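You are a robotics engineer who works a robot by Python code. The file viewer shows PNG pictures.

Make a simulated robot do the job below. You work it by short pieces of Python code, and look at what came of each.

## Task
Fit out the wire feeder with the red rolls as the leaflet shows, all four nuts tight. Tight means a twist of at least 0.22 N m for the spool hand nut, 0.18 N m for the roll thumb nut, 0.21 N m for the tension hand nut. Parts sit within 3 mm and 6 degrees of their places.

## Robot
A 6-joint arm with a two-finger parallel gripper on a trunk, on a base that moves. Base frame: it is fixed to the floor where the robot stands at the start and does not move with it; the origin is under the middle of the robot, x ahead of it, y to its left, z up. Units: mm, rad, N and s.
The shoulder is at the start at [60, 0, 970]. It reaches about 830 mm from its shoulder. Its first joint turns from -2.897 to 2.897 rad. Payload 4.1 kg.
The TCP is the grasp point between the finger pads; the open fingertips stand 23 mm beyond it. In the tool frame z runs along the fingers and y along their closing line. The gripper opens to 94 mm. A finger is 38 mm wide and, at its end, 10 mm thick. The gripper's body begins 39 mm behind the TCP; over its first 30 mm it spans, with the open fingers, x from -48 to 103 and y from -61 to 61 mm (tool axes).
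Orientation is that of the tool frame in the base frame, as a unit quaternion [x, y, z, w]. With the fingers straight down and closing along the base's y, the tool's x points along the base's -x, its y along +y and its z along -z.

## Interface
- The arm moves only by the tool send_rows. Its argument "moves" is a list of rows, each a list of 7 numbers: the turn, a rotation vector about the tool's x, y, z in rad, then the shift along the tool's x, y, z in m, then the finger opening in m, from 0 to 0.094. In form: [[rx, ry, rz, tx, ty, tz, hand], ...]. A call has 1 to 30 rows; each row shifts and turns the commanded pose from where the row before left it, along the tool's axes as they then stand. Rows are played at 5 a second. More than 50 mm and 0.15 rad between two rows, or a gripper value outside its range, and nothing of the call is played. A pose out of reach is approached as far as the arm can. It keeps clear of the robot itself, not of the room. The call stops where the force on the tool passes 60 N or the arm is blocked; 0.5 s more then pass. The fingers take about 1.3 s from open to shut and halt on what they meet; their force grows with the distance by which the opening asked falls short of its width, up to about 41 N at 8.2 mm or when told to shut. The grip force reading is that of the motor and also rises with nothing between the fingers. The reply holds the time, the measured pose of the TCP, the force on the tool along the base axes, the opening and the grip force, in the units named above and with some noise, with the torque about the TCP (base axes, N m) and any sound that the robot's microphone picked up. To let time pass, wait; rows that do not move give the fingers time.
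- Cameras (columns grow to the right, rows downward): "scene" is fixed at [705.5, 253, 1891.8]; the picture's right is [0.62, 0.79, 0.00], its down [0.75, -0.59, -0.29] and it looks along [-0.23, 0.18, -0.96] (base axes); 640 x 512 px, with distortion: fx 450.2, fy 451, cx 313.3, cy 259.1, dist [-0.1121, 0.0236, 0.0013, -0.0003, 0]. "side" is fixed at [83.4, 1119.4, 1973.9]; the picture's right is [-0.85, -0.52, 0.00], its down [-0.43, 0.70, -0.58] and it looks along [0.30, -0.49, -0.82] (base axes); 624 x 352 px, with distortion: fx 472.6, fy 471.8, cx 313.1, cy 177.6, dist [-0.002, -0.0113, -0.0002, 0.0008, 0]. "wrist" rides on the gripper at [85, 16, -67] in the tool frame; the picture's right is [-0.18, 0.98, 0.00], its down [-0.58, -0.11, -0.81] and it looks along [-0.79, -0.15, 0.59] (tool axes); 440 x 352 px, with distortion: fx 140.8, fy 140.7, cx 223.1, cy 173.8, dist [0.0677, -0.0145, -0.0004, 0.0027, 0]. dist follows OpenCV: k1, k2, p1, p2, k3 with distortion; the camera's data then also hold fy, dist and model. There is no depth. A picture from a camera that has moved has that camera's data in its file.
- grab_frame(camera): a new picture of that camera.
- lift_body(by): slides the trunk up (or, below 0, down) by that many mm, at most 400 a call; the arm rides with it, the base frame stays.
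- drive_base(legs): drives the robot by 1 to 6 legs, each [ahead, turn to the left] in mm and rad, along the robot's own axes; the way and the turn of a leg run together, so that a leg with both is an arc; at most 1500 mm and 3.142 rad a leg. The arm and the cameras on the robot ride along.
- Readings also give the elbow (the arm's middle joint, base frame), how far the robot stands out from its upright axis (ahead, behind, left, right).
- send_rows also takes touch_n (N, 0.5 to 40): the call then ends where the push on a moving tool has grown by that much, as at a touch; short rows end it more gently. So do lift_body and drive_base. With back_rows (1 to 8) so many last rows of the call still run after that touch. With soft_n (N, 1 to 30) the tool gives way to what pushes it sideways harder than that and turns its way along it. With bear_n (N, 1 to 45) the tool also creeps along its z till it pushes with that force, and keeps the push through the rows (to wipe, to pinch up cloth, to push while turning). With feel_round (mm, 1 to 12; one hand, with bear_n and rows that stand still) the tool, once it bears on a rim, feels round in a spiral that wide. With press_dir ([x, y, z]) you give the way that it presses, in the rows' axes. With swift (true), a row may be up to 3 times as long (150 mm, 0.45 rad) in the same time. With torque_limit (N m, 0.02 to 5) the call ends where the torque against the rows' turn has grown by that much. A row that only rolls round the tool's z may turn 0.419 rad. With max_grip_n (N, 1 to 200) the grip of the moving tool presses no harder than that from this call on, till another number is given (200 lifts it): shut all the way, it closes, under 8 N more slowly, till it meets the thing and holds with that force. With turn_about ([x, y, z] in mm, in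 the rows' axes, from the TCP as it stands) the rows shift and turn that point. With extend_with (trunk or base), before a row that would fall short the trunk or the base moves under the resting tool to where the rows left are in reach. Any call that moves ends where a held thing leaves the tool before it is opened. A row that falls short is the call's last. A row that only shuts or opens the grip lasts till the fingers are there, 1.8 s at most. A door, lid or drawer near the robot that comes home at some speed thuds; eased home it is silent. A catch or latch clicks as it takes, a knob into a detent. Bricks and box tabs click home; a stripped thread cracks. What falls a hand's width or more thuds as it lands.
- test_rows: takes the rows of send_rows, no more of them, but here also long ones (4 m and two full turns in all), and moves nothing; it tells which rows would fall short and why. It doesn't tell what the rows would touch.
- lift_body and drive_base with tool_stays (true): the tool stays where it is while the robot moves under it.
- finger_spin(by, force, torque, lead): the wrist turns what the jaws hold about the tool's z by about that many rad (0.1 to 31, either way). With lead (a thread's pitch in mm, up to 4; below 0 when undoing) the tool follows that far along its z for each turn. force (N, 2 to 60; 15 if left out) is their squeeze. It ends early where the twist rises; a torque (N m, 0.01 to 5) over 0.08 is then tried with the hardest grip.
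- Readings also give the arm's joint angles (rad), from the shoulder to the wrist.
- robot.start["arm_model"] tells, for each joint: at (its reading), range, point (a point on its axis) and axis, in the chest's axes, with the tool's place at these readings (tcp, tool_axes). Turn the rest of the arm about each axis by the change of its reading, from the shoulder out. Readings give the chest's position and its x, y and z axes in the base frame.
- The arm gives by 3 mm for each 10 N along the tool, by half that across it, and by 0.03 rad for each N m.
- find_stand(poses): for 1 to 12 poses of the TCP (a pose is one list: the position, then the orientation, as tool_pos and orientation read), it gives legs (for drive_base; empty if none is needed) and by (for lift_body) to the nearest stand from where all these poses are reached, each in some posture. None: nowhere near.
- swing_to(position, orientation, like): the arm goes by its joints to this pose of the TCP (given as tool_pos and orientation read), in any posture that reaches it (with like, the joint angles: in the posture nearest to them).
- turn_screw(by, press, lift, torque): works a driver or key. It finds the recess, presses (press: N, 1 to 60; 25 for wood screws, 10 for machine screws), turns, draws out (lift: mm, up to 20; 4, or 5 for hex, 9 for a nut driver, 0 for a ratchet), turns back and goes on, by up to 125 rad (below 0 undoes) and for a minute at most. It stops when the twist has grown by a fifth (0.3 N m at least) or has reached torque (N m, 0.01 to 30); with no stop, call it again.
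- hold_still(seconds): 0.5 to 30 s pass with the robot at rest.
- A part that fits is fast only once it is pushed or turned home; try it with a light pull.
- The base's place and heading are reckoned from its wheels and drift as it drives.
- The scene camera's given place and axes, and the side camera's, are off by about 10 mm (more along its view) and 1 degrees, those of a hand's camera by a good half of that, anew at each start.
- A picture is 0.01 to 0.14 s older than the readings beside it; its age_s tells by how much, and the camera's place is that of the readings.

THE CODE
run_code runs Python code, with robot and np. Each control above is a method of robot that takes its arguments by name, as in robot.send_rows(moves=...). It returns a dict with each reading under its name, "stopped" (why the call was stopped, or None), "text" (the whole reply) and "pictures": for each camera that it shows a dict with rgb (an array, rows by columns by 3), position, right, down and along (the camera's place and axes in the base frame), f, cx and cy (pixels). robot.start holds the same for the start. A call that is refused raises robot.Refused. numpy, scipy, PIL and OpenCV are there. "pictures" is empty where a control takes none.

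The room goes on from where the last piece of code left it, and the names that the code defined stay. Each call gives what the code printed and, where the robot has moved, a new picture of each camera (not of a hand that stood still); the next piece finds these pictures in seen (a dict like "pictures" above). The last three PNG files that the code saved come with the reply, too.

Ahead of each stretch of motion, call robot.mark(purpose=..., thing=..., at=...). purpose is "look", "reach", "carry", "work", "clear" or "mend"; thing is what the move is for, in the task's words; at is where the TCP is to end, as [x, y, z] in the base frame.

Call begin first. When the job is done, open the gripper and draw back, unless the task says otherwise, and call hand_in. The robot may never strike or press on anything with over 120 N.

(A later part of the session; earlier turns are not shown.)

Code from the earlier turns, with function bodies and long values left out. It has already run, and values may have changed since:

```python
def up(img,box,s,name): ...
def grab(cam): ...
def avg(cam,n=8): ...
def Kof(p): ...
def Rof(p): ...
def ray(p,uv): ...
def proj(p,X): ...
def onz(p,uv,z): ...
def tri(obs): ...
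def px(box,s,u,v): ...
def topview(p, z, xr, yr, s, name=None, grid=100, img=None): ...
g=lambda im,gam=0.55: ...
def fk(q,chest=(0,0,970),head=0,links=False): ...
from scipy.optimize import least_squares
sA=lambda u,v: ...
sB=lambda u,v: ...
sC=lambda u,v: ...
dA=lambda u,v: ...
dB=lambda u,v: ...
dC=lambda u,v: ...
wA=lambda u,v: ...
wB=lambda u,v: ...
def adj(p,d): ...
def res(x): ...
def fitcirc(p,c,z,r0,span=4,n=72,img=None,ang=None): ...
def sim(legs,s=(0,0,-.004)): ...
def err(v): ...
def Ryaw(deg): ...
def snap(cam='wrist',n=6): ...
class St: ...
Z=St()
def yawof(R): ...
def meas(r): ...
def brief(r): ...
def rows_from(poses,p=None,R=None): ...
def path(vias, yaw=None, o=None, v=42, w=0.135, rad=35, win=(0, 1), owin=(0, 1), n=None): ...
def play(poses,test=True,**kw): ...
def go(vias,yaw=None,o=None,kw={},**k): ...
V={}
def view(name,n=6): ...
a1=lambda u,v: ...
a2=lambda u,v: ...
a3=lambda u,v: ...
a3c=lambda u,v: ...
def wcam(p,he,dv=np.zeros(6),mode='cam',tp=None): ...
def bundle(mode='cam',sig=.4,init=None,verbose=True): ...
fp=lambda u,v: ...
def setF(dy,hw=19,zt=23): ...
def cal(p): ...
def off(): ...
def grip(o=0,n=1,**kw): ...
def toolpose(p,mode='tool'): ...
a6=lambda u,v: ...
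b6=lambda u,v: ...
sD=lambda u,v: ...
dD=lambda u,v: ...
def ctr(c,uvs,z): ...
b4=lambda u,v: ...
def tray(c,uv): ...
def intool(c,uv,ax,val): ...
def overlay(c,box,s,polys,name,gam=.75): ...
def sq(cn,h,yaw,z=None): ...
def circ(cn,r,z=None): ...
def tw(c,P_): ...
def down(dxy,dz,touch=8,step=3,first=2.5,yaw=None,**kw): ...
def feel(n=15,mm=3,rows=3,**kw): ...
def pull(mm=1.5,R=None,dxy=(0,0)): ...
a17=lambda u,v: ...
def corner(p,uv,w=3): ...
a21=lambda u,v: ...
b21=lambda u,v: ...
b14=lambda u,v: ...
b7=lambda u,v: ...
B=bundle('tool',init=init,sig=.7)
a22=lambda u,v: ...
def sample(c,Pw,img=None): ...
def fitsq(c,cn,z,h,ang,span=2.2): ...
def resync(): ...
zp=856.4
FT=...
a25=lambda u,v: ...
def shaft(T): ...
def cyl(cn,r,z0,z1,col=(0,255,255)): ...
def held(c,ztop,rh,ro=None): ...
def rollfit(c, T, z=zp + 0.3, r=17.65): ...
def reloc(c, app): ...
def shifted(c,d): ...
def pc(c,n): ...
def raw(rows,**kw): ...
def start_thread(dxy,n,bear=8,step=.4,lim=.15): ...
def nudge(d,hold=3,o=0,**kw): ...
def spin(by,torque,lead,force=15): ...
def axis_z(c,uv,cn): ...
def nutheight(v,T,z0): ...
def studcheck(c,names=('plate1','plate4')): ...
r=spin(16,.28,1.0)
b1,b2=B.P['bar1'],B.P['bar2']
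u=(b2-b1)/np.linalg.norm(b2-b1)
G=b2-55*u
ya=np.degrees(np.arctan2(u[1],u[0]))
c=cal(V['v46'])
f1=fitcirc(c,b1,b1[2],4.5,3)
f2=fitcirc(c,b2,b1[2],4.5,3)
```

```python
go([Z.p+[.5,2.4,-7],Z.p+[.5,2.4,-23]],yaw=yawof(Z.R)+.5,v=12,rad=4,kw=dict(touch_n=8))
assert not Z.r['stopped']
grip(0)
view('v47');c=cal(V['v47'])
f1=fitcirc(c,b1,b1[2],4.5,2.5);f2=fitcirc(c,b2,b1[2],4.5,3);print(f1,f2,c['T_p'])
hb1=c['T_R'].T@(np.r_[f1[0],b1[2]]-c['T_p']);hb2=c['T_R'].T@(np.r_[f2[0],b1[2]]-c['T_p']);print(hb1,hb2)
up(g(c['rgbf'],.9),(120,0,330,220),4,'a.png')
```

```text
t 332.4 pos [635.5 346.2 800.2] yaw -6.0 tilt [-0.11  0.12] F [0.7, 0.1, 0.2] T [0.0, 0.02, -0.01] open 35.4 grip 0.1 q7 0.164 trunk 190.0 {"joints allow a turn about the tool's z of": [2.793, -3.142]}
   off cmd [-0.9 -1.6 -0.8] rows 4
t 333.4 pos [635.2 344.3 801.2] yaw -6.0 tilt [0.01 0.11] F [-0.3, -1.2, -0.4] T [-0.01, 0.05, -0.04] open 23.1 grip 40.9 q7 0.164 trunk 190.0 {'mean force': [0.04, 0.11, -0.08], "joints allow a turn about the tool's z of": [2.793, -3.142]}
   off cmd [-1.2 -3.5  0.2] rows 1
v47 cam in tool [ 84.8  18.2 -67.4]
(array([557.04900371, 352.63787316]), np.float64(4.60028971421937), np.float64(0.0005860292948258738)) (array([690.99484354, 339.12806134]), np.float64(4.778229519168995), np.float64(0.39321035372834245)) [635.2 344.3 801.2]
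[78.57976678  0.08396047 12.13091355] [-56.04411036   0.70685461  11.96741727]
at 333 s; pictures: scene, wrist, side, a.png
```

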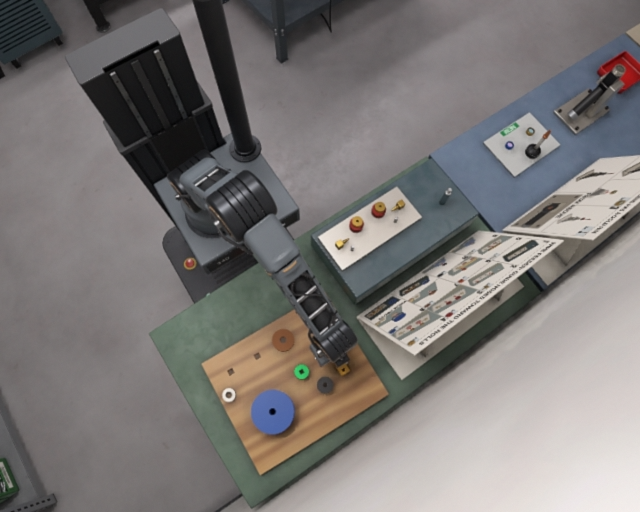

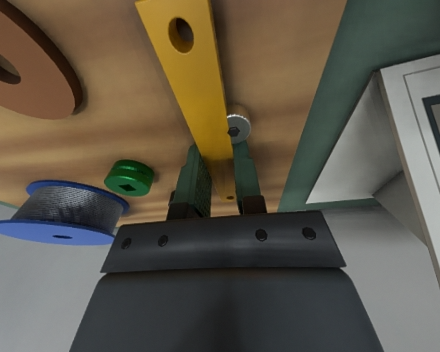

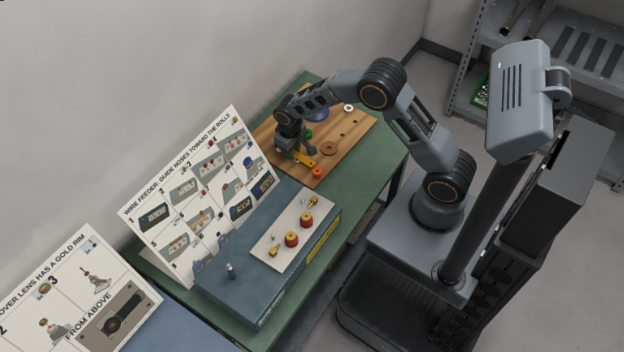

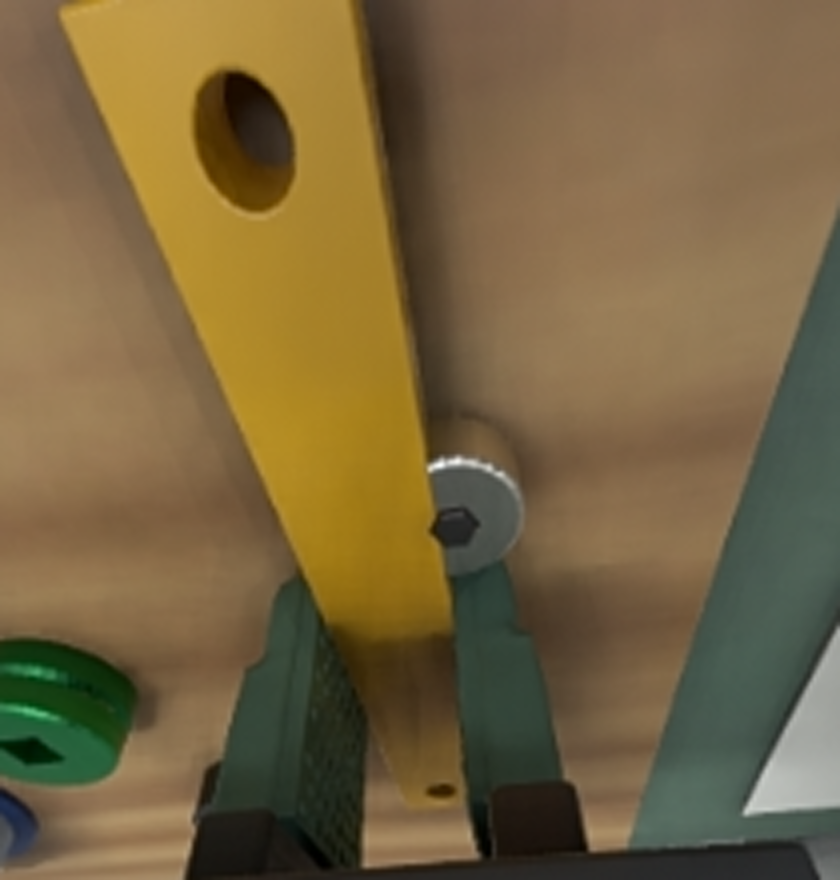

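```python
pR,pL=FT['pinR'],FT['pinL'];u=(pL-pR)[:2];u/=np.linalg.norm(u);yb=np.degrees(np.arctan2(u[1],u[0]));TB=pR[:2]+78.6*u;print(TB,yb)
o_=np.array([.5,1.5,0])
robot.mark(purpose='carry',thing='pressure arm',at=[float(TB[0]),float(TB[1]),884])
go([Z.p+[0,0,90],[530,420,945],np.array([TB[0]+3,TB[1]-40,945])+o_,np.array([TB[0],TB[1],924])+o_],yaw=yb-.2,rad=45,win=(.15,.85),v=38)
view('v48');c=cal(V['v48']);zt=c['T_p'][2]-12
f1=fitcirc(c,tw(c,hb1),zt,4.6,2);f2=fitcirc(c,tw(c,hb2),zt,4.5,2.5);print([(c['T_R'].T@(np.r_[f[0],zt]-c['T_p'])).round(2) for f in(f1,f2)],f1,f2)
up(g(c['rgbf'],.9),(90,0,330,220),4,'a.png')
overlay(c,(140,0,230,80),10,[(circ(pR,4),(0,255,0)),(circ(pR,4,zp),(255,0,0)),(tw(c,circ(hb1,4.6,28)),(0,255,255))],'b.png',.8);
```

```text
[481.46953673 607.30469212] 87.17814530763582
t 337.9 pos [482.7 609.6 923.6] yaw 86.8 tilt [0.25 0.24] F [0.6, 0.1, -1.5] T [0.02, -0.02, 0.0] open 23.1 grip 40.9 q7 -0.787 trunk 190.0 {"joints allow a turn about the tool's z of": [3.665, -2.094]}
   off cmd [ 0.7  0.8 -0.4] rows 20
v48 cam in tool [ 86.1  16.6 -68.5]
[array([78.66,  0.27, 11.77]), array([-56.18,   0.11,  12.16])] (array([478.08426023, 531.10937981]), np.float64(4.621212550561346), np.float64(0.09098305212605773)) (array([485.7541641 , 665.73081923]), np.float64(4.305205346758739), np.float64(0.09906515866947307))
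at 338 s; pictures: scene, wrist, side, a.png, b.png
```

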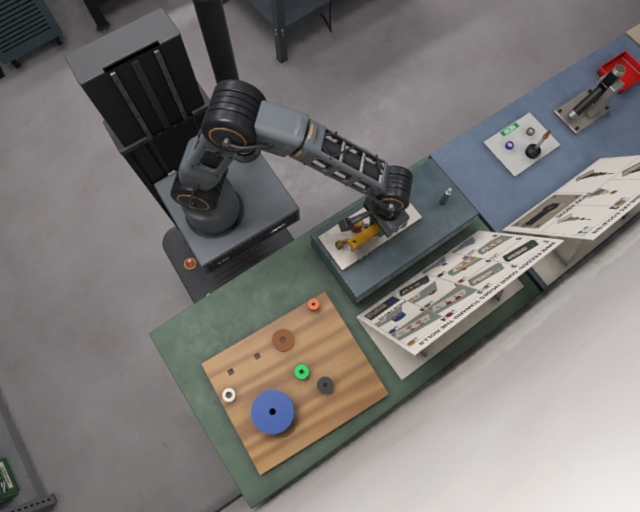

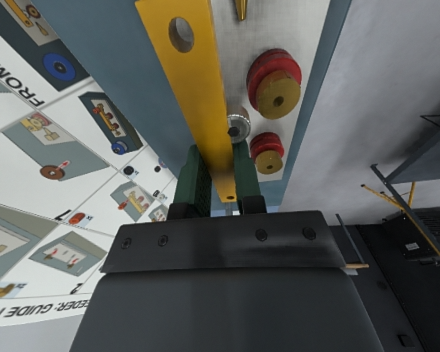

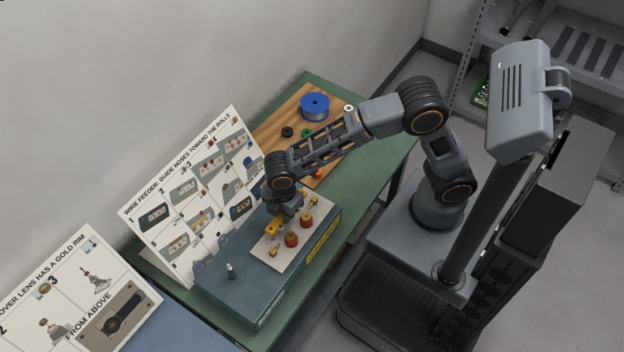

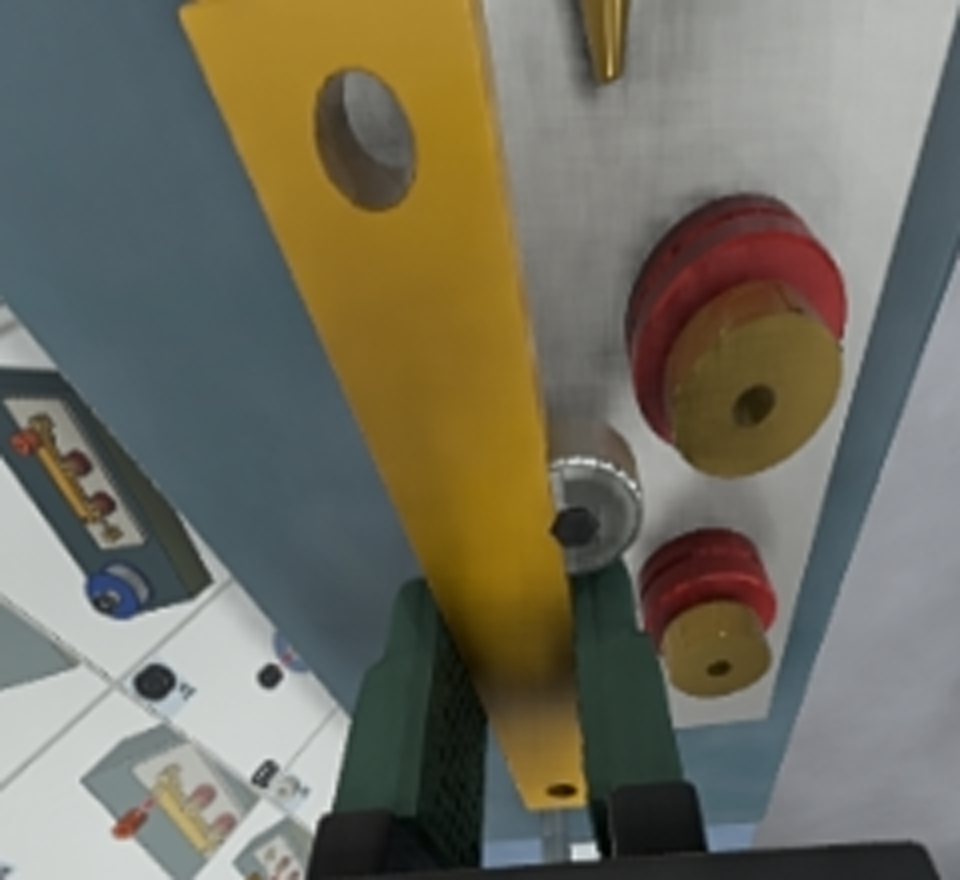

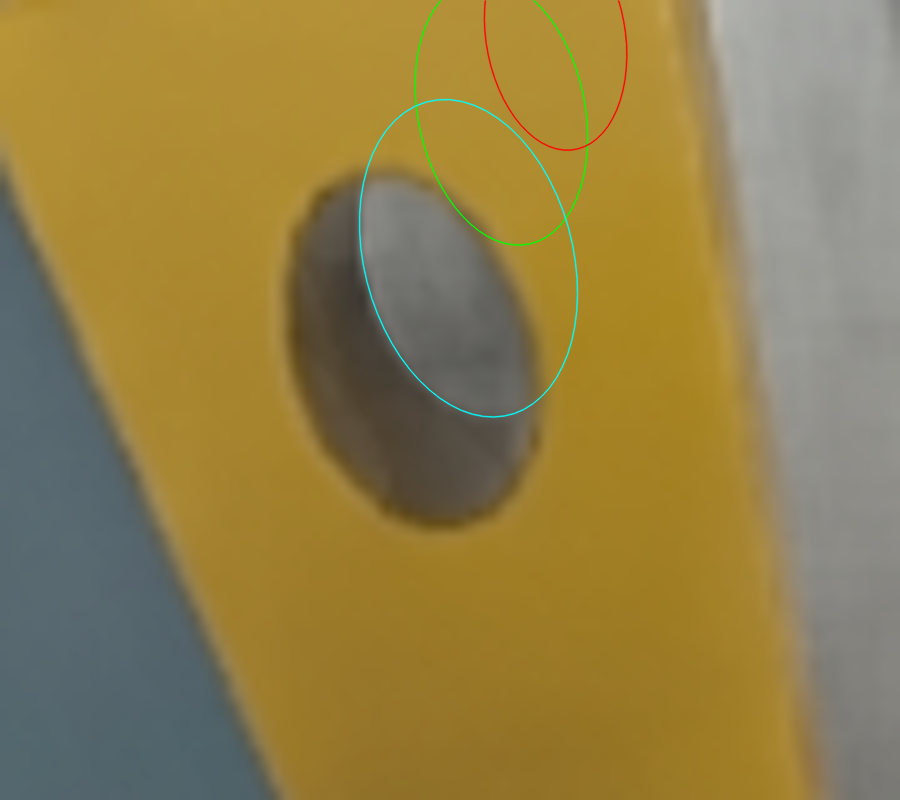

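```python
def fitline(c,P1,P2,z,span=3,n=40):
    P1=np.array(P1[:2]);P2=np.array(P2[:2]);t=(P2-P1)/np.linalg.norm(P2-P1);nn=np.array([-t[1],t[0]]);rr=np.arange(-span,span,.05);s=np.linspace(0,np.linalg.norm(P2-P1),n)
    Q=P1+s[:,None,None]*t+rr[None,:,None]*nn;v=sample(c,np.concatenate([Q,np.full(Q.shape[:2]+(1,),z)],-1));e=rr[np.linalg.norm(np.gradient(v,axis=1),axis=2).argmax(1)]
    x=least_squares(lambda x:x[0]+x[1]*s-e,[0,0],loss='soft_l1',f_scale=.15);return round(np.degrees(np.arctan2(t[1],t[0])+x.x[1]),2),round(x.x[0]+x.x[1]*s.mean(),2),round(np.median(np.abs(x.fun)),2)
for v,pn,sh,names in(('v41','pinR','shR',('plate1','plate3')),('v42','pinR','shR',('plate1','plate3')),('v29','pinR',None,('plate4',)),('v33','pinL','shL',('plate2','plate3')),('v35','pinL','shL',('plate2','plate3')),('v37','pinL','shL',('plate2',))):
    cc=cal(V[v]);f=fitcirc(cc,FT[pn],FT[pn][2],3.6,2)
    print(v,pn,f[0].round(2),round(f[1],2),round(f[2],2),'roll',rollfit(cc,FT[sh])[0] if sh else '',[(pc(cc,n)[1]-B.P[n]).round(2)[:2].tolist() for n in names])
c=cal(V['v48'])
for n in('shR','shL'): print(n,'roll',rollfit(c,FT[n]),'nut',fitcirc(c,FT[n],892.2,3.15,2.5))
print('plate2',pc(c,'plate2')[1]-B.P['plate2'])
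e1,e2=B.P['plate1'],B.P['plate2'];print('edge',fitline(c,e1+(e2-e1)*.3,e1+(e2-e1)*.95,zp),np.degrees(np.arctan2(*(e2-e1)[[1,0]])))
zt=c['T_p'][2]-12
for y in(-11.6,11.6): print('bar edge',fitline(c,tw(c,[85,y,12]),tw(c,[-60 if y<0 else 50,y,12]),zt,span=1.5))
```

```text
v41 pinR [477.65 528.61] 2.97 0.1 roll [434.9  575.83] [[-0.38, -0.79], [-0.85, -0.22]]
v42 pinR [478.64 527.51] 2.98 0.07 roll [435.99 574.52] [[0.79, -1.64], [-0.2, -2.54]]
v29 pinR [478.8  529.63] 3.94 0.56 roll  [[-0.22, -0.05]]
v33 pinL [483.73 662.92] 2.67 0.1 roll [438.68 645.18] [[-1.23, -0.77], [-0.91, -0.91]]
v35 pinL [483.58 664.35] 2.26 0.23 roll [438.61 645.81] [[0.0, -0.0], [-0.44, 0.57]]
v37 pinL [483.77 663.35] 3.45 0.39 roll [438.2  645.65] [[-0.11, -0.3]]
shR roll (array([435.62, 576.42]), np.float64(0.05)) nut (array([436.00036015, 575.90680851]), np.float64(3.2483399374417283), np.float64(0.09019046469652703))
shL roll (array([438.71, 645.4 ]), np.float64(0.05)) nut (array([439.21871216, 644.5790461 ]), np.float64(3.02481089926312), np.float64(0.10723871521113026))
plate2 [ 0.01454097 -1.31774539  0.        ]
edge (np.float64(87.39), np.float64(-0.24), np.float64(0.11)) 87.3463340600813
bar edge (np.float64(86.61), np.float64(-0.18), np.float64(0.11))
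bar edge (np.float64(84.94), np.float64(0.89), np.float64(0.2))
at 338 s; pictures: none, as the robot has not moved
```

```python
FT['shR'][:2]=[435.6,575.6];FT['shL'][:2]=[438.9,645.3];FT['pinR'][:2]=[478.1,528.6];FT['pinL'][:2]=[484.1,663.0]
hb1=np.array([78.66,.25,12]);hb2=np.array([-55.9,.3,12])
def barcheck(c):
    app=[([*FT[n][:2],zp+.3],rollfit(c,FT[n])[0]) for n in('shL','shR')]+[([*FT[n][:2],892.2],fitcirc(c,FT[n],892.2,3.15,2.5)[0]) for n in('shL','shR')]
    d,e=reloc(c,app);c2=shifted(c,d);E1=FT['pinR']-tw(c2,hb1+[0,0,16]);E2=FT['pinL']-tw(c2,hb2+[0,0,16])
    print('d',d.round(2),e,'to R',E1.round(2),'to L',E2.round(2),'edge',fitline(c2,e1+(e2-e1)*.4,e1+(e2-e1)*.95,zp));return c2,E1,E2
c2,E1,E2=barcheck(c)
dd=E1*.416+E2*.584;da=np.degrees((E1[0]-E2[0])/134.5);print(dd,da)
go([Z.p+[dd[0],dd[1],-6],Z.p+[dd[0],dd[1],E1[2]+2.5]],yaw=yawof(Z.R)+da,v=10,rad=3)
view('v49');c2,E1,E2=barcheck(cal(V['v49']))
overlay(c2,(150,5,220,70),12,[(circ(FT['pinR'],3),(0,255,0)),(tw(c2,circ(hb1,4.6,28)),(0,255,255))],'b.png',.8);
```

```text
d [ 0.19 -1.43  1.56] [-0.27  0.19 -0.08  0.07  0.16 -0.07  0.19 -0.19  0.16] to R [ -0.25  -1.13 -15.73] to L [ -1.68  -1.08 -20.13] edge (np.float64(87.39), np.float64(0.17), np.float64(0.12))
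[ -1.08667347  -1.10102953 -18.29919119] 0.6119350793668369
t 338.8 pos [480.5 607.9 910.3] yaw 87.2 tilt [0.08 0.08] F [-0.4, -0.2, -1.5] T [0.01, 0.02, 0.02] open 23.1 grip 40.4 q7 -0.796 trunk 190.0 {"joints allow a turn about the tool's z of": [3.665, -2.094]}
   off cmd [-0.4  0.2 -0.5] rows 2
v49 cam in tool [ 85.8  14.6 -67.3]
d [ 0.68 -0.37  0.17] [-0.3   0.11 -0.05  0.02  0.25 -0.01  0.11 -0.12  0.02] to R [ 0.83 -0.42 -1.12] to L [ 0.51 -0.43 -5.37] edge (np.float64(87.16), np.float64(-0.06), np.float64(0.19))
at 339 s; pictures: scene, wrist, side, b.png
```

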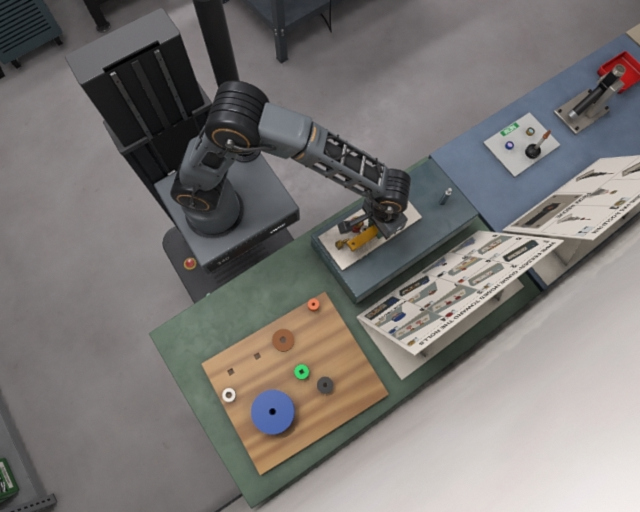

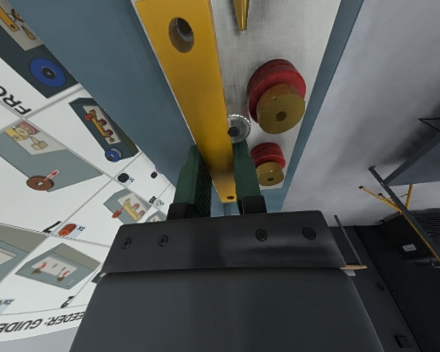

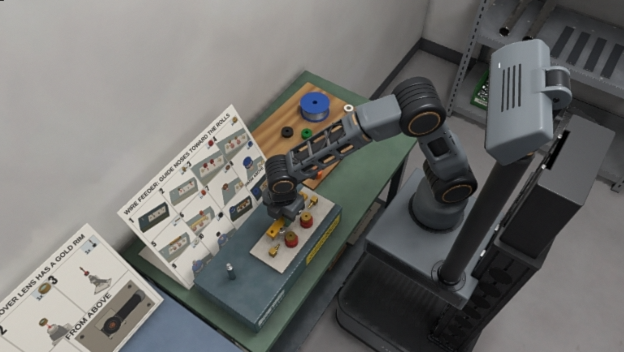

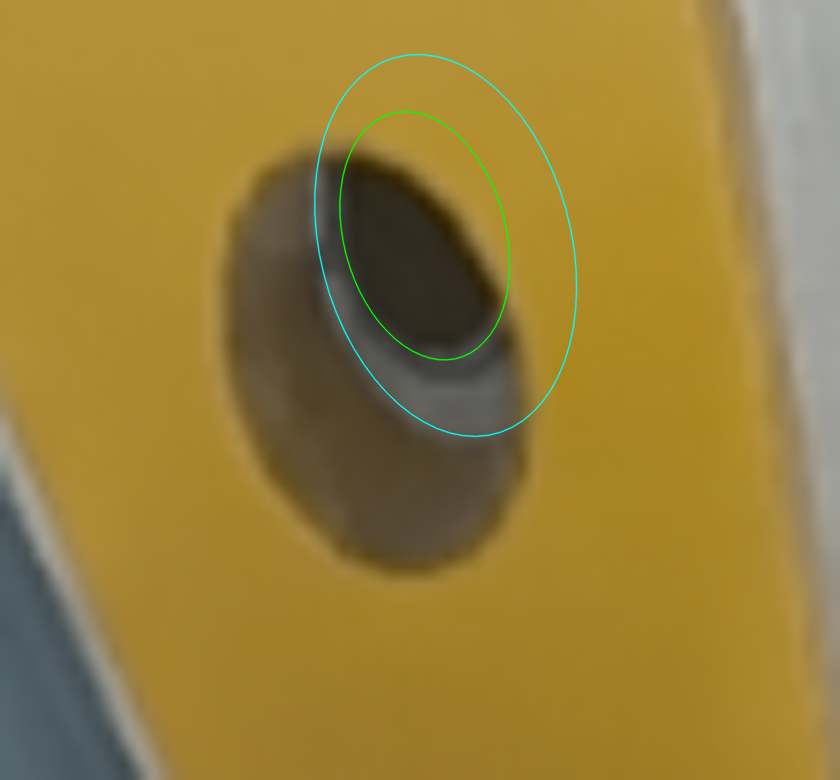

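```python
robot.mark(purpose='work',thing='pressure arm',at=[481.5,607.3,884])
r=down((.6,-.55),33,touch=7,step=2.5,first=.8)
view('v50');c=cal(V['v50']);up(g(c['rgbf'],.9),(120,0,330,220),4,'a.png')
```

```text
t 342.2 pos [481.3 606.7 883.9] yaw 87.3 tilt [ 0.16 -0.17] F [0.6, 0.4, -1.6] T [-0.01, -0.03, 0.01] open 23.1 grip 41.3 q7 -0.796 trunk 190.0 {'stopped': "stopped in row 14: the force on the tool changed by as much as was asked; the commanded pose now lies on the row's line, as far along as the tool got", "joints allow a turn about the tool's z of": [3.665, -2.094], 'stopped in row 14': "the force on the tool changed by as much as was asked; the commanded pose now lies on the row's line, as far along as the tool got"}
   off cmd [0. 0. 0.] rows 14
v50 cam in tool [ 85.1  17.3 -67.2]
at 342 s; pictures: scene, wrist, side, a.png
```

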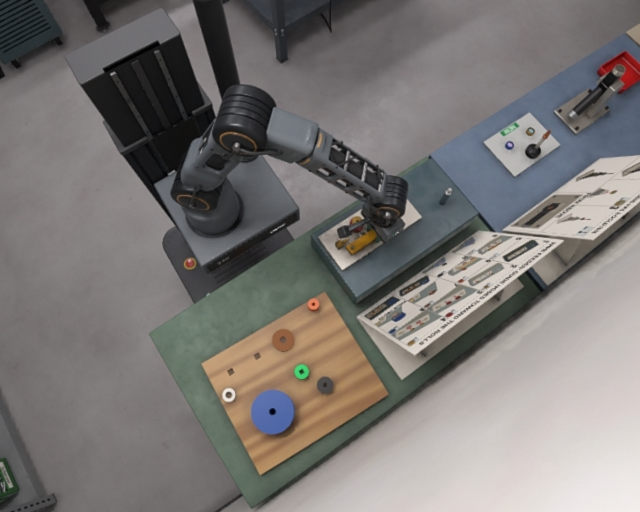

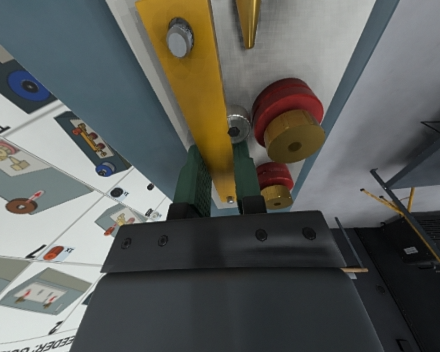

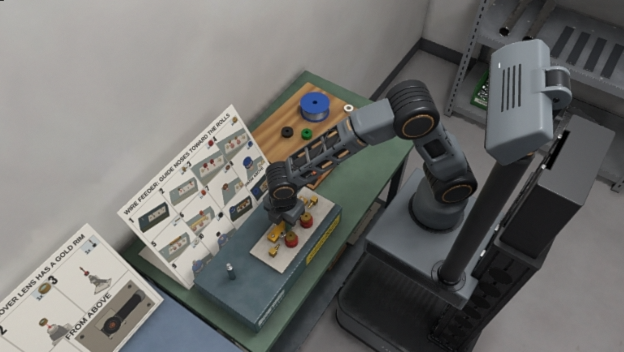

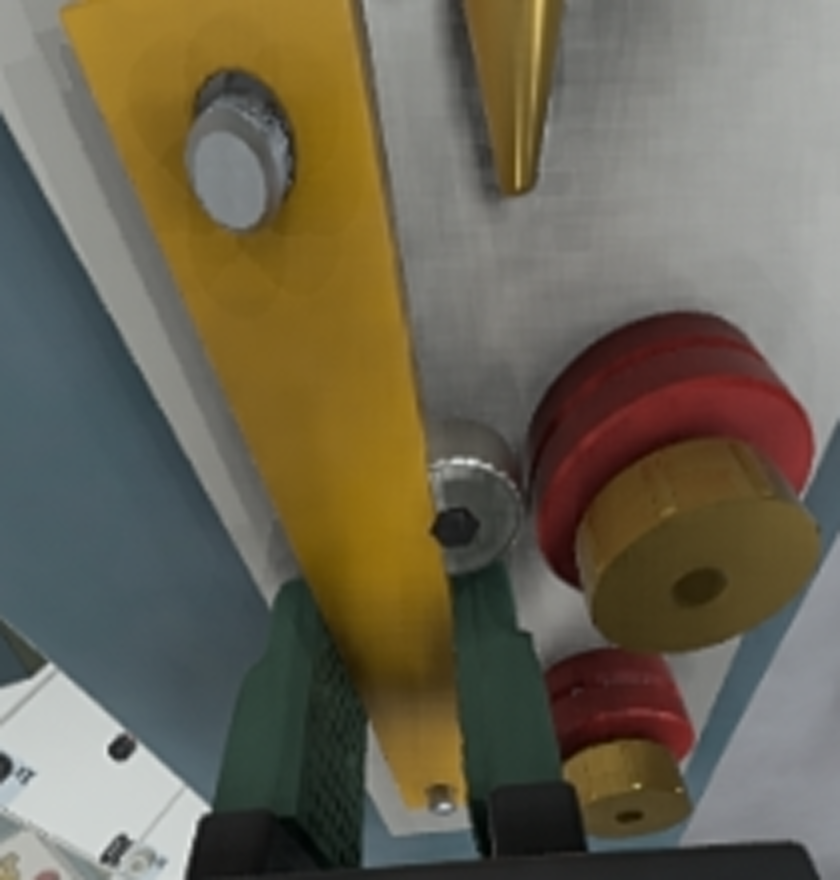

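```python
robot.mark(purpose='clear',thing='pressure arm',at=[481.3,607,935])
grip(32)
G=B.P['orange'];print(G)
robot.mark(purpose='reach',thing='tension hand nut',at=[float(G[0]),float(G[1]),811])
go([[Z.p[0],Z.p[1],945],[510,440,935],[G[0],G[1],895],[G[0],G[1],838]],yaw=100,o=42,rad=35,owin=(.25,1),win=(.2,.9))
view('v51');c=cal(V['v51'])
f=fitcirc(c,G,G[2],14.2,4);f2=fitcirc(c,f[0],G[2],4.1,1.5);print(f,f2,c['T_p'])
overlay(c,(180,90,270,190),9,cyl(f2[0],14.2,G[2],773.3),'a.png',.8);
```

```text
t 342.9 pos [481.3 606.9 883.9] yaw 87.3 tilt [ 0.16 -0.17] F [-1.4, -0.9, -0.5] T [0.03, -0.03, 0.0] open 32.3 grip 0.0 q7 -0.796 trunk 190.0 {'mean force': [-0.06, 0.1, -0.28], "joints allow a turn about the tool's z of": [3.665, -2.094]}
   off cmd [0.  0.2 0. ] rows 1
[519.99375245 377.73029524 803.4834137 ]
t 346.1 pos [518.7 377.4 838.2] yaw 100.1 tilt [-0.19  0.31] F [0.4, -0.4, -0.3] T [0.01, -0.01, -0.01] open 44.4 grip 0.2 q7 -1.592 trunk 190.0 {"joints allow a turn about the tool's z of": [4.538, -1.396]}
   off cmd [-1.3 -0.3  0.2] rows 11
v51 cam in tool [ 85.6  15.4 -66.5]
(array([519.9003437 , 378.07344355]), np.float64(14.165481235261858), np.float64(0.19469678204572993)) (array([520.03526464, 378.05680309]), np.float64(4.1932828197867025), np.float64(0.0011058912008889976)) [518.7 377.4 838.2]
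at 346 s; pictures: scene, wrist, side, a.png
```

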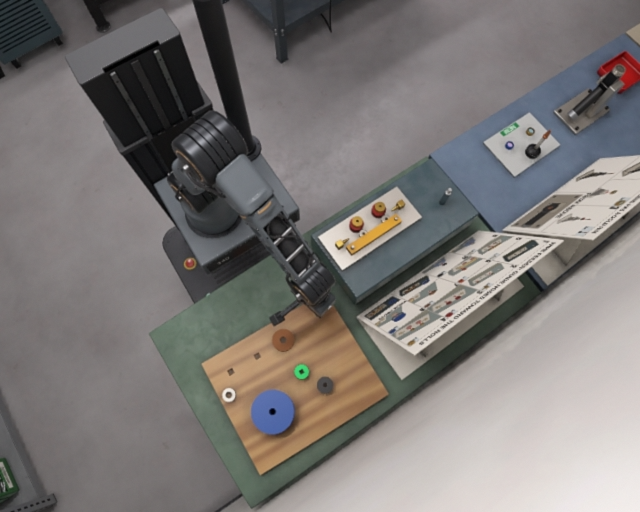

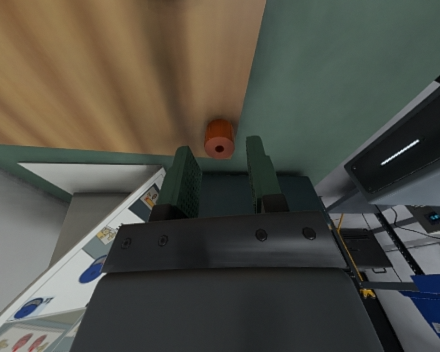

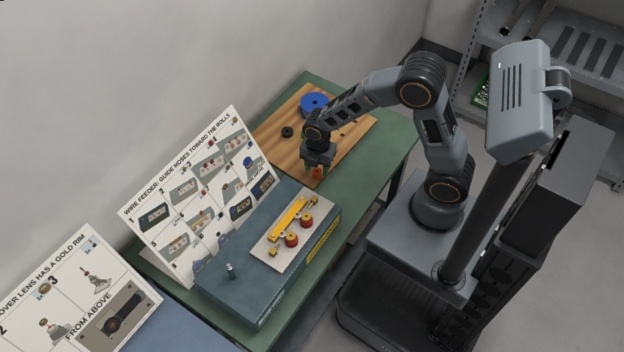

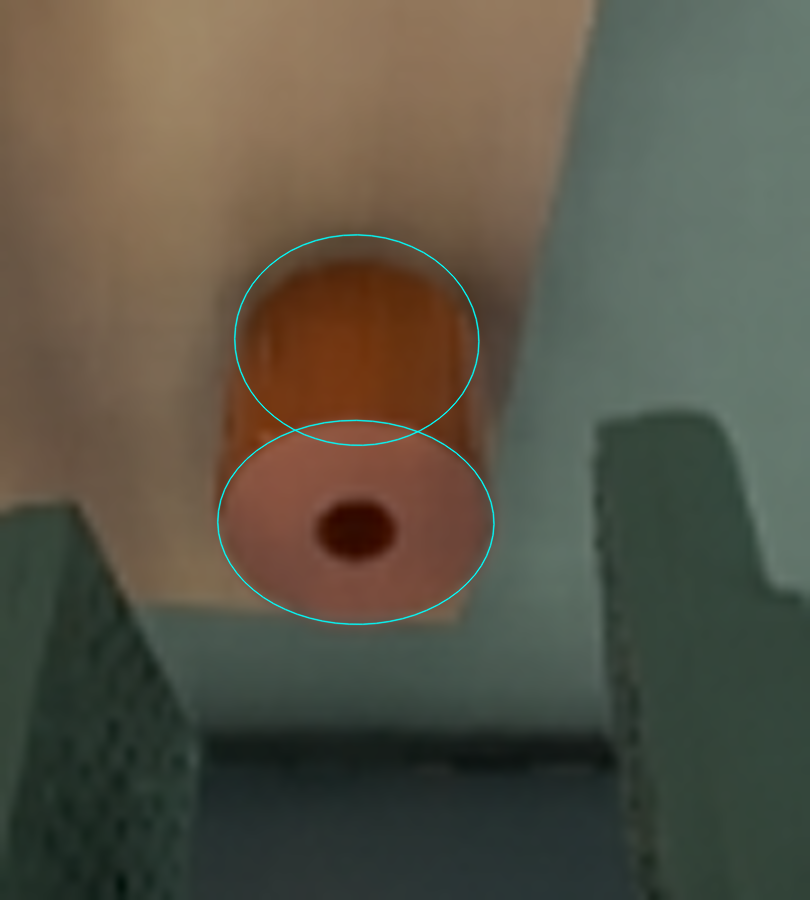

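```python
go([Z.p+[1.3,.65,-7],Z.p+[1.3,.65,-29.2]],v=14,rad=4,kw=dict(touch_n=10))
grip(0)
view('v52');c=cal(V['v52']);hn=held(c,.5*(c['T_p'][2]+809)-803.5,4.2)
assert Z.r['opening']>24
T=FT['pinR'];o_=np.array([1,.5,0])
robot.mark(purpose='carry',thing='tension hand nut',at=[478.1,528.6,917])
go([Z.p+[0,0,125],np.array([T[0]+5,T[1]-30,950])+o_,np.array([T[0],T[1],934])+o_],yaw=160,rad=50,win=(.2,1))
view('v53');c=cal(V['v53']);hn=held(c,hn[2],4.2)
overlay(c,(180,90,270,200),10,[(circ(T,3),(0,255,0)),(circ(T,4.6,872.4),(0,255,255))],'b.png',.8);up(c['rgb'],(0,0,440,220),3,'a.png')
```

```text
t 347.7 pos [521.5 377.5 807.7] yaw 100.0 tilt [-0.19  0.31] F [-1.0, -0.2, -0.1] T [0.04, -0.02, 0.0] open 41.7 grip 0.1 q7 -1.593 trunk 190.0 {"joints allow a turn about the tool's z of": [4.538, -1.396]}
   off cmd [ 0.2 -0.9 -1.1] rows 4
t 348.7 pos [521.5 377.5 807.7] yaw 100.0 tilt [-0.19  0.31] F [0.6, 0.5, -0.2] T [0.01, -0.01, -0.01] open 25.0 grip 41.5 q7 -1.593 trunk 190.0 {'mean force': [-0.15, 0.14, 0.08], "joints allow a turn about the tool's z of": [4.538, -1.396]}
   off cmd [ 0.2 -0.9 -1.1] rows 1
v52 cam in tool [ 83.9  16.4 -66.8]
held [-0.63 -0.25  4.85] r 4.12 0.29
t 351.6 pos [480.8 530.4 932.8] yaw 159.9 tilt [-0.34  0.06] F [-0.5, -1.0, -0.4] T [0.01, 0.02, -0.02] open 25.0 grip 41.0 q7 -2.22 trunk 190.0 {"joints allow a turn about the tool's z of": [5.236, -0.698]}
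   off cmd [ 1.7  1.3 -1.2] rows 12
v53 cam in tool [ 84.4  15.4 -68.2]
held [-0.64 -0.14  4.86] r 4.18 0.09
at 352 s; pictures: scene, wrist, side, b.png, a.png
```

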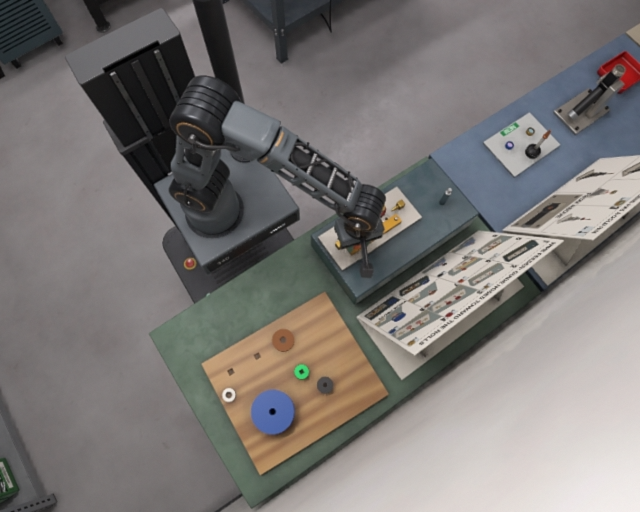

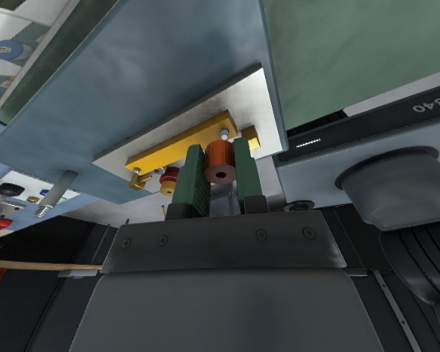

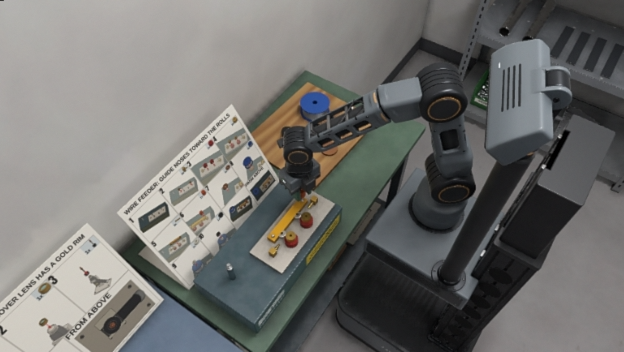

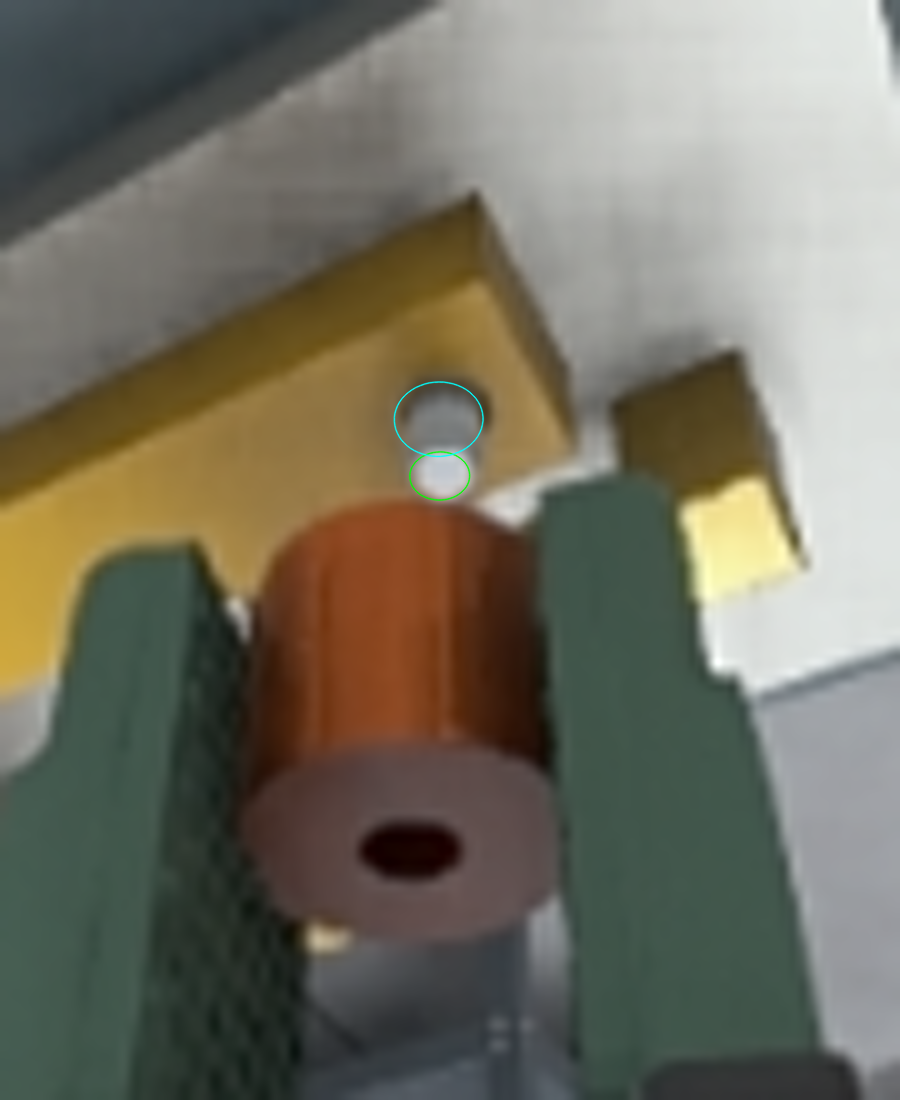

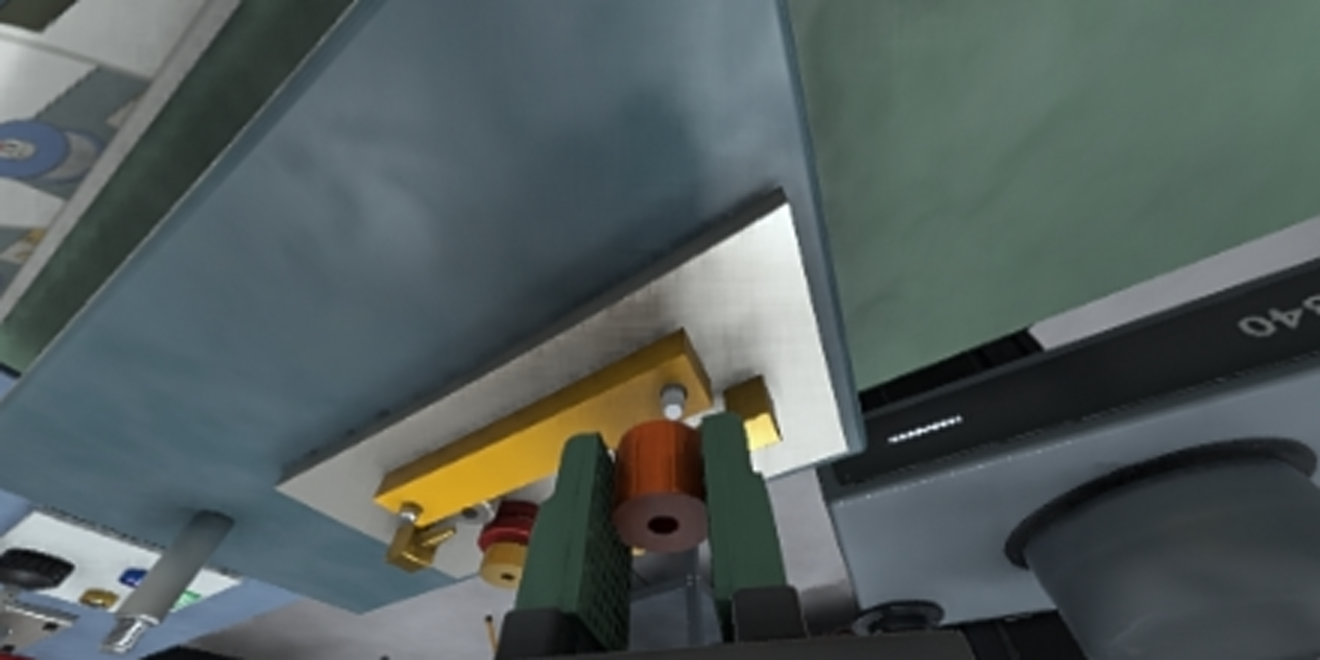

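```python
def nutcheck(c,names,T,h):
    d,e=reloc(c,[pc(c,n) for n in names]);c2=shifted(c,d);bore=tw(c2,[hn[0],hn[1],h]);print(d.round(2),e,'to stud',(T-bore).round(2));return c2,T-bore
c2,E=nutcheck(c,('plate1','plate3','plate4'),T,35);print('pin',onz(c2,px((180,90),10,442,475),881.2))
robot.mark(purpose='work',thing='tension hand nut',at=[478.1,528.6,908])
r=down((-1.8,-2.3),26,touch=6,step=2.5,first=4)
view('v54');c=cal(V['v54']);held(c,hn[2],4.2);c2,E=nutcheck(c,('plate1','plate3','plate4'),T,35)
up(g(c['rgbf'],.8),(180,100,270,200),8,'a.png')
```

```text
[0.75 0.49 0.6 ] [-1.2   0.38  0.58 -0.55  0.62  0.17  0.06] to stud [ -2.68  -2.7  -17.21]
pin [[478.36996915 529.03832426 881.2       ]]
t 354.2 pos [476.7 528.9 909.9] yaw 159.7 tilt [-0.32  0.17] F [1.7, 2.4, 1.7] T [0.04, 0.01, -0.05] open 25.0 grip 41.1 q7 -2.222 trunk 190.0 {'stopped': "stopped in row 10: the force on the tool changed by as much as was asked; the commanded pose now lies on the row's line, as far along as the tool got", "joints allow a turn about the tool's z of": [5.236, -0.698], 'stopped in row 10': "the force on the tool changed by as much as was asked; the commanded pose now lies on the row's line, as far along as the tool got"}
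   off cmd [0. 0. 0.] rows 10
v54 cam in tool [ 86.2  16.  -69.5]
held [-0.6  -0.15  4.86] r 4.2 0.09
[ 1.51 -0.55  1.7 ] [-0.64  0.38  0.48 -0.31  0.15 -0.07  0.17] to stud [ 0.65 -0.24  4.6 ]
at 354 s; pictures: scene, wrist, side, a.png
```

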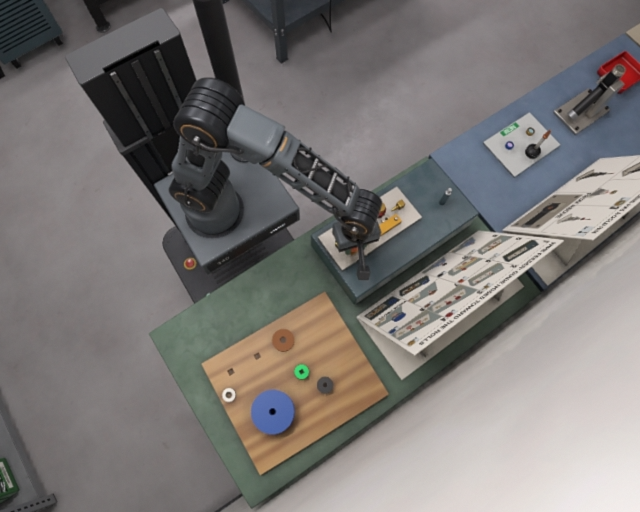

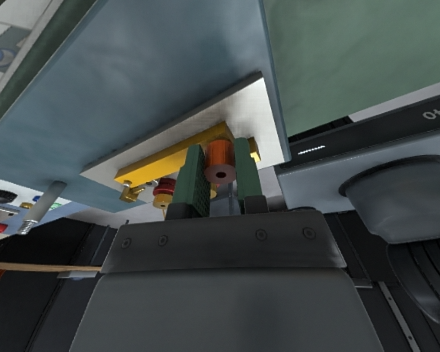

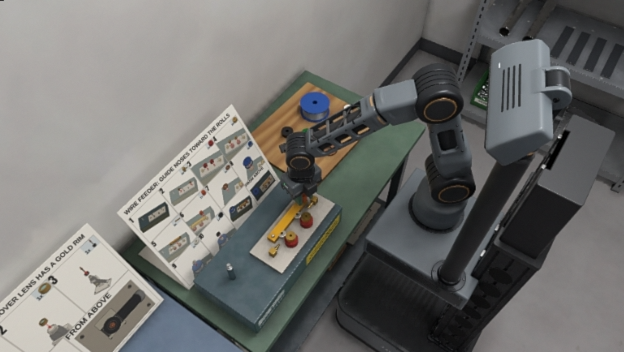

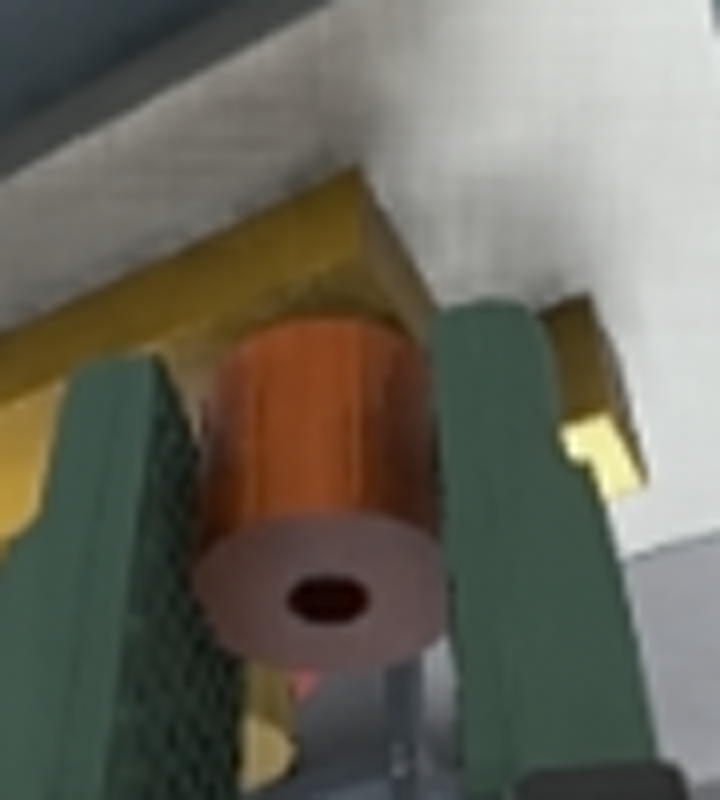

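```python
r=start_thread((.5,.7),11)
F=np.array(r['mean force']);z0=Z.p[2]
r=nudge([F[0]*.28,F[1]*.28,5.0])
view('v55');c=cal(V['v55']);held(c,hn[2],4.2);up(g(c['rgbf'],.8),(170,100,280,210),8,'a.png')
```

```text
t 357.7 pos [478.  528.3 910.3] yaw -91.8 tilt [-0.08 -0.08] F [0.8, 2.3, 7.2] T [-0.2, -0.11, -0.03] open 25.0 grip 41.1 q7 2.182 trunk 190.0 {'mean force': [0.2, 2.95, 8.43], "joints allow a turn about the tool's z of": [0.698, -5.061]}
t 358.6 pos [478.  528.3 910.3] yaw -91.8 tilt [-0.08 -0.08] F [1.1, -4.8, -1.8] T [-0.23, -0.05, -0.01] open 25.0 grip 40.5 q7 2.183 trunk 190.0 {'mean force': [1.85, -3.55, -2.1], "joints allow a turn about the tool's z of": [0.698, -5.061]}
v55 cam in tool [ 83.8  14.7 -66.1]
held [-0.58 -0.3   4.86] r 4.15 0.11
at 359 s; pictures: scene, wrist, side, a.png
```

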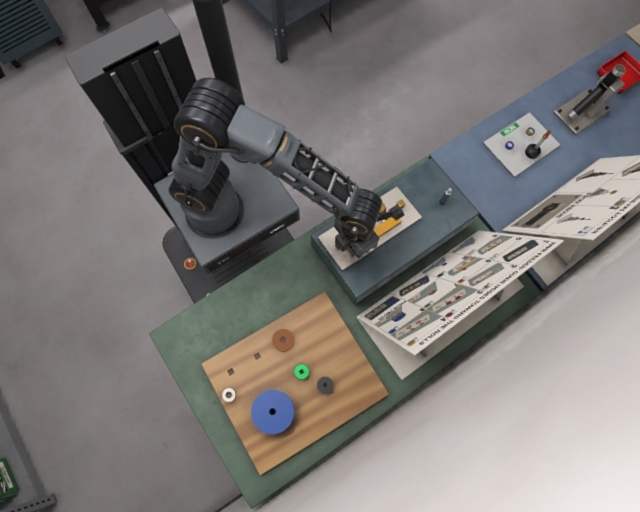

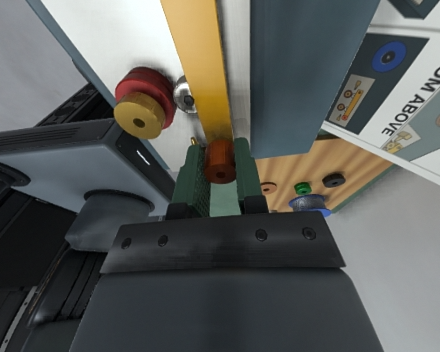

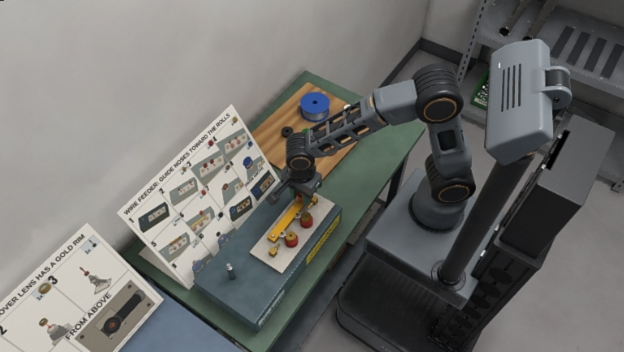

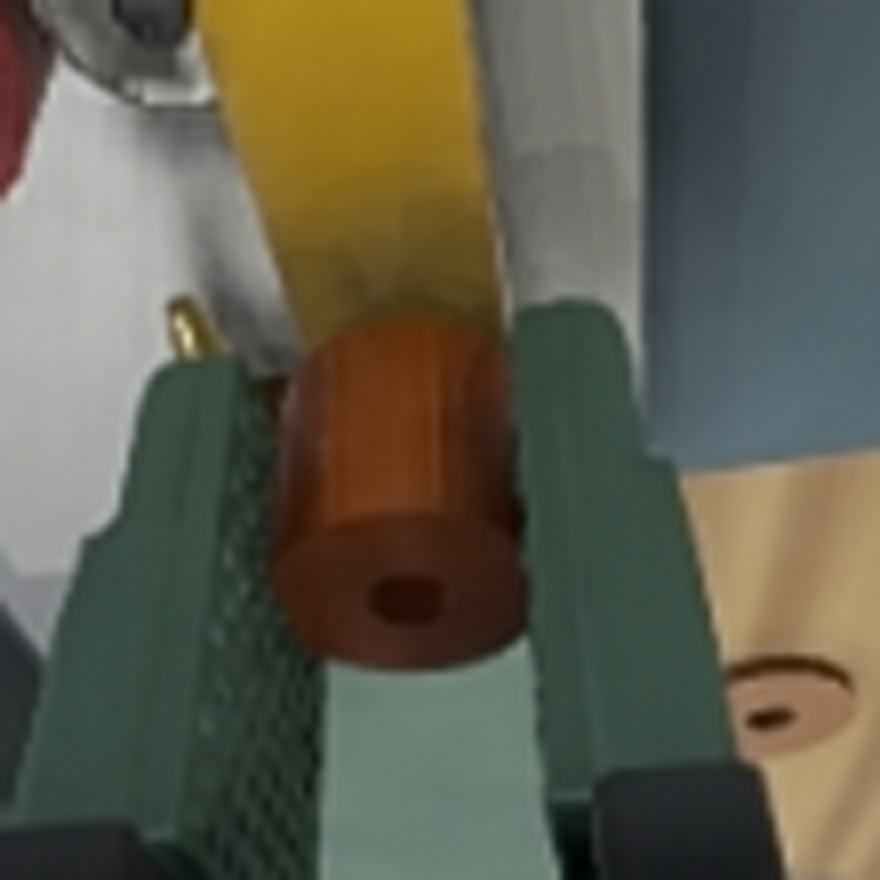

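```python
r=spin(31,.32,1.25)
view('v56');c=cal(V['v56']);up(g(c['rgbf'],.8),(170,100,280,210),8,'a.png')
f=fitcirc(c,FT['pinR'],903,4.2,2.5);print(f,axis_z(c,proj(c,[*f[0],903])[0],FT['pinR']))
```

```text
t 417.3 pos [477.5 529.5 906.2] yaw -112.7 tilt [0.35 0.1 ] F [0.7, 0.7, 0.2] T [-0.04, 0.01, 0.01] open 39.7 grip 0.1 q7 2.55 trunk 190.0 {'mean force': [0.08, -0.29, 0.02], 'fingers rolled': 16.057, 'strokes': 6}
v56 cam in tool [ 83.4  16.2 -66.7]
(array([477.10315581, 528.33162572]), np.float64(4.21739718141641), np.float64(0.09189868815182489)) [477.52595839 528.97641296 903.54930853]
at 417 s; pictures: scene, wrist, side, a.png
```

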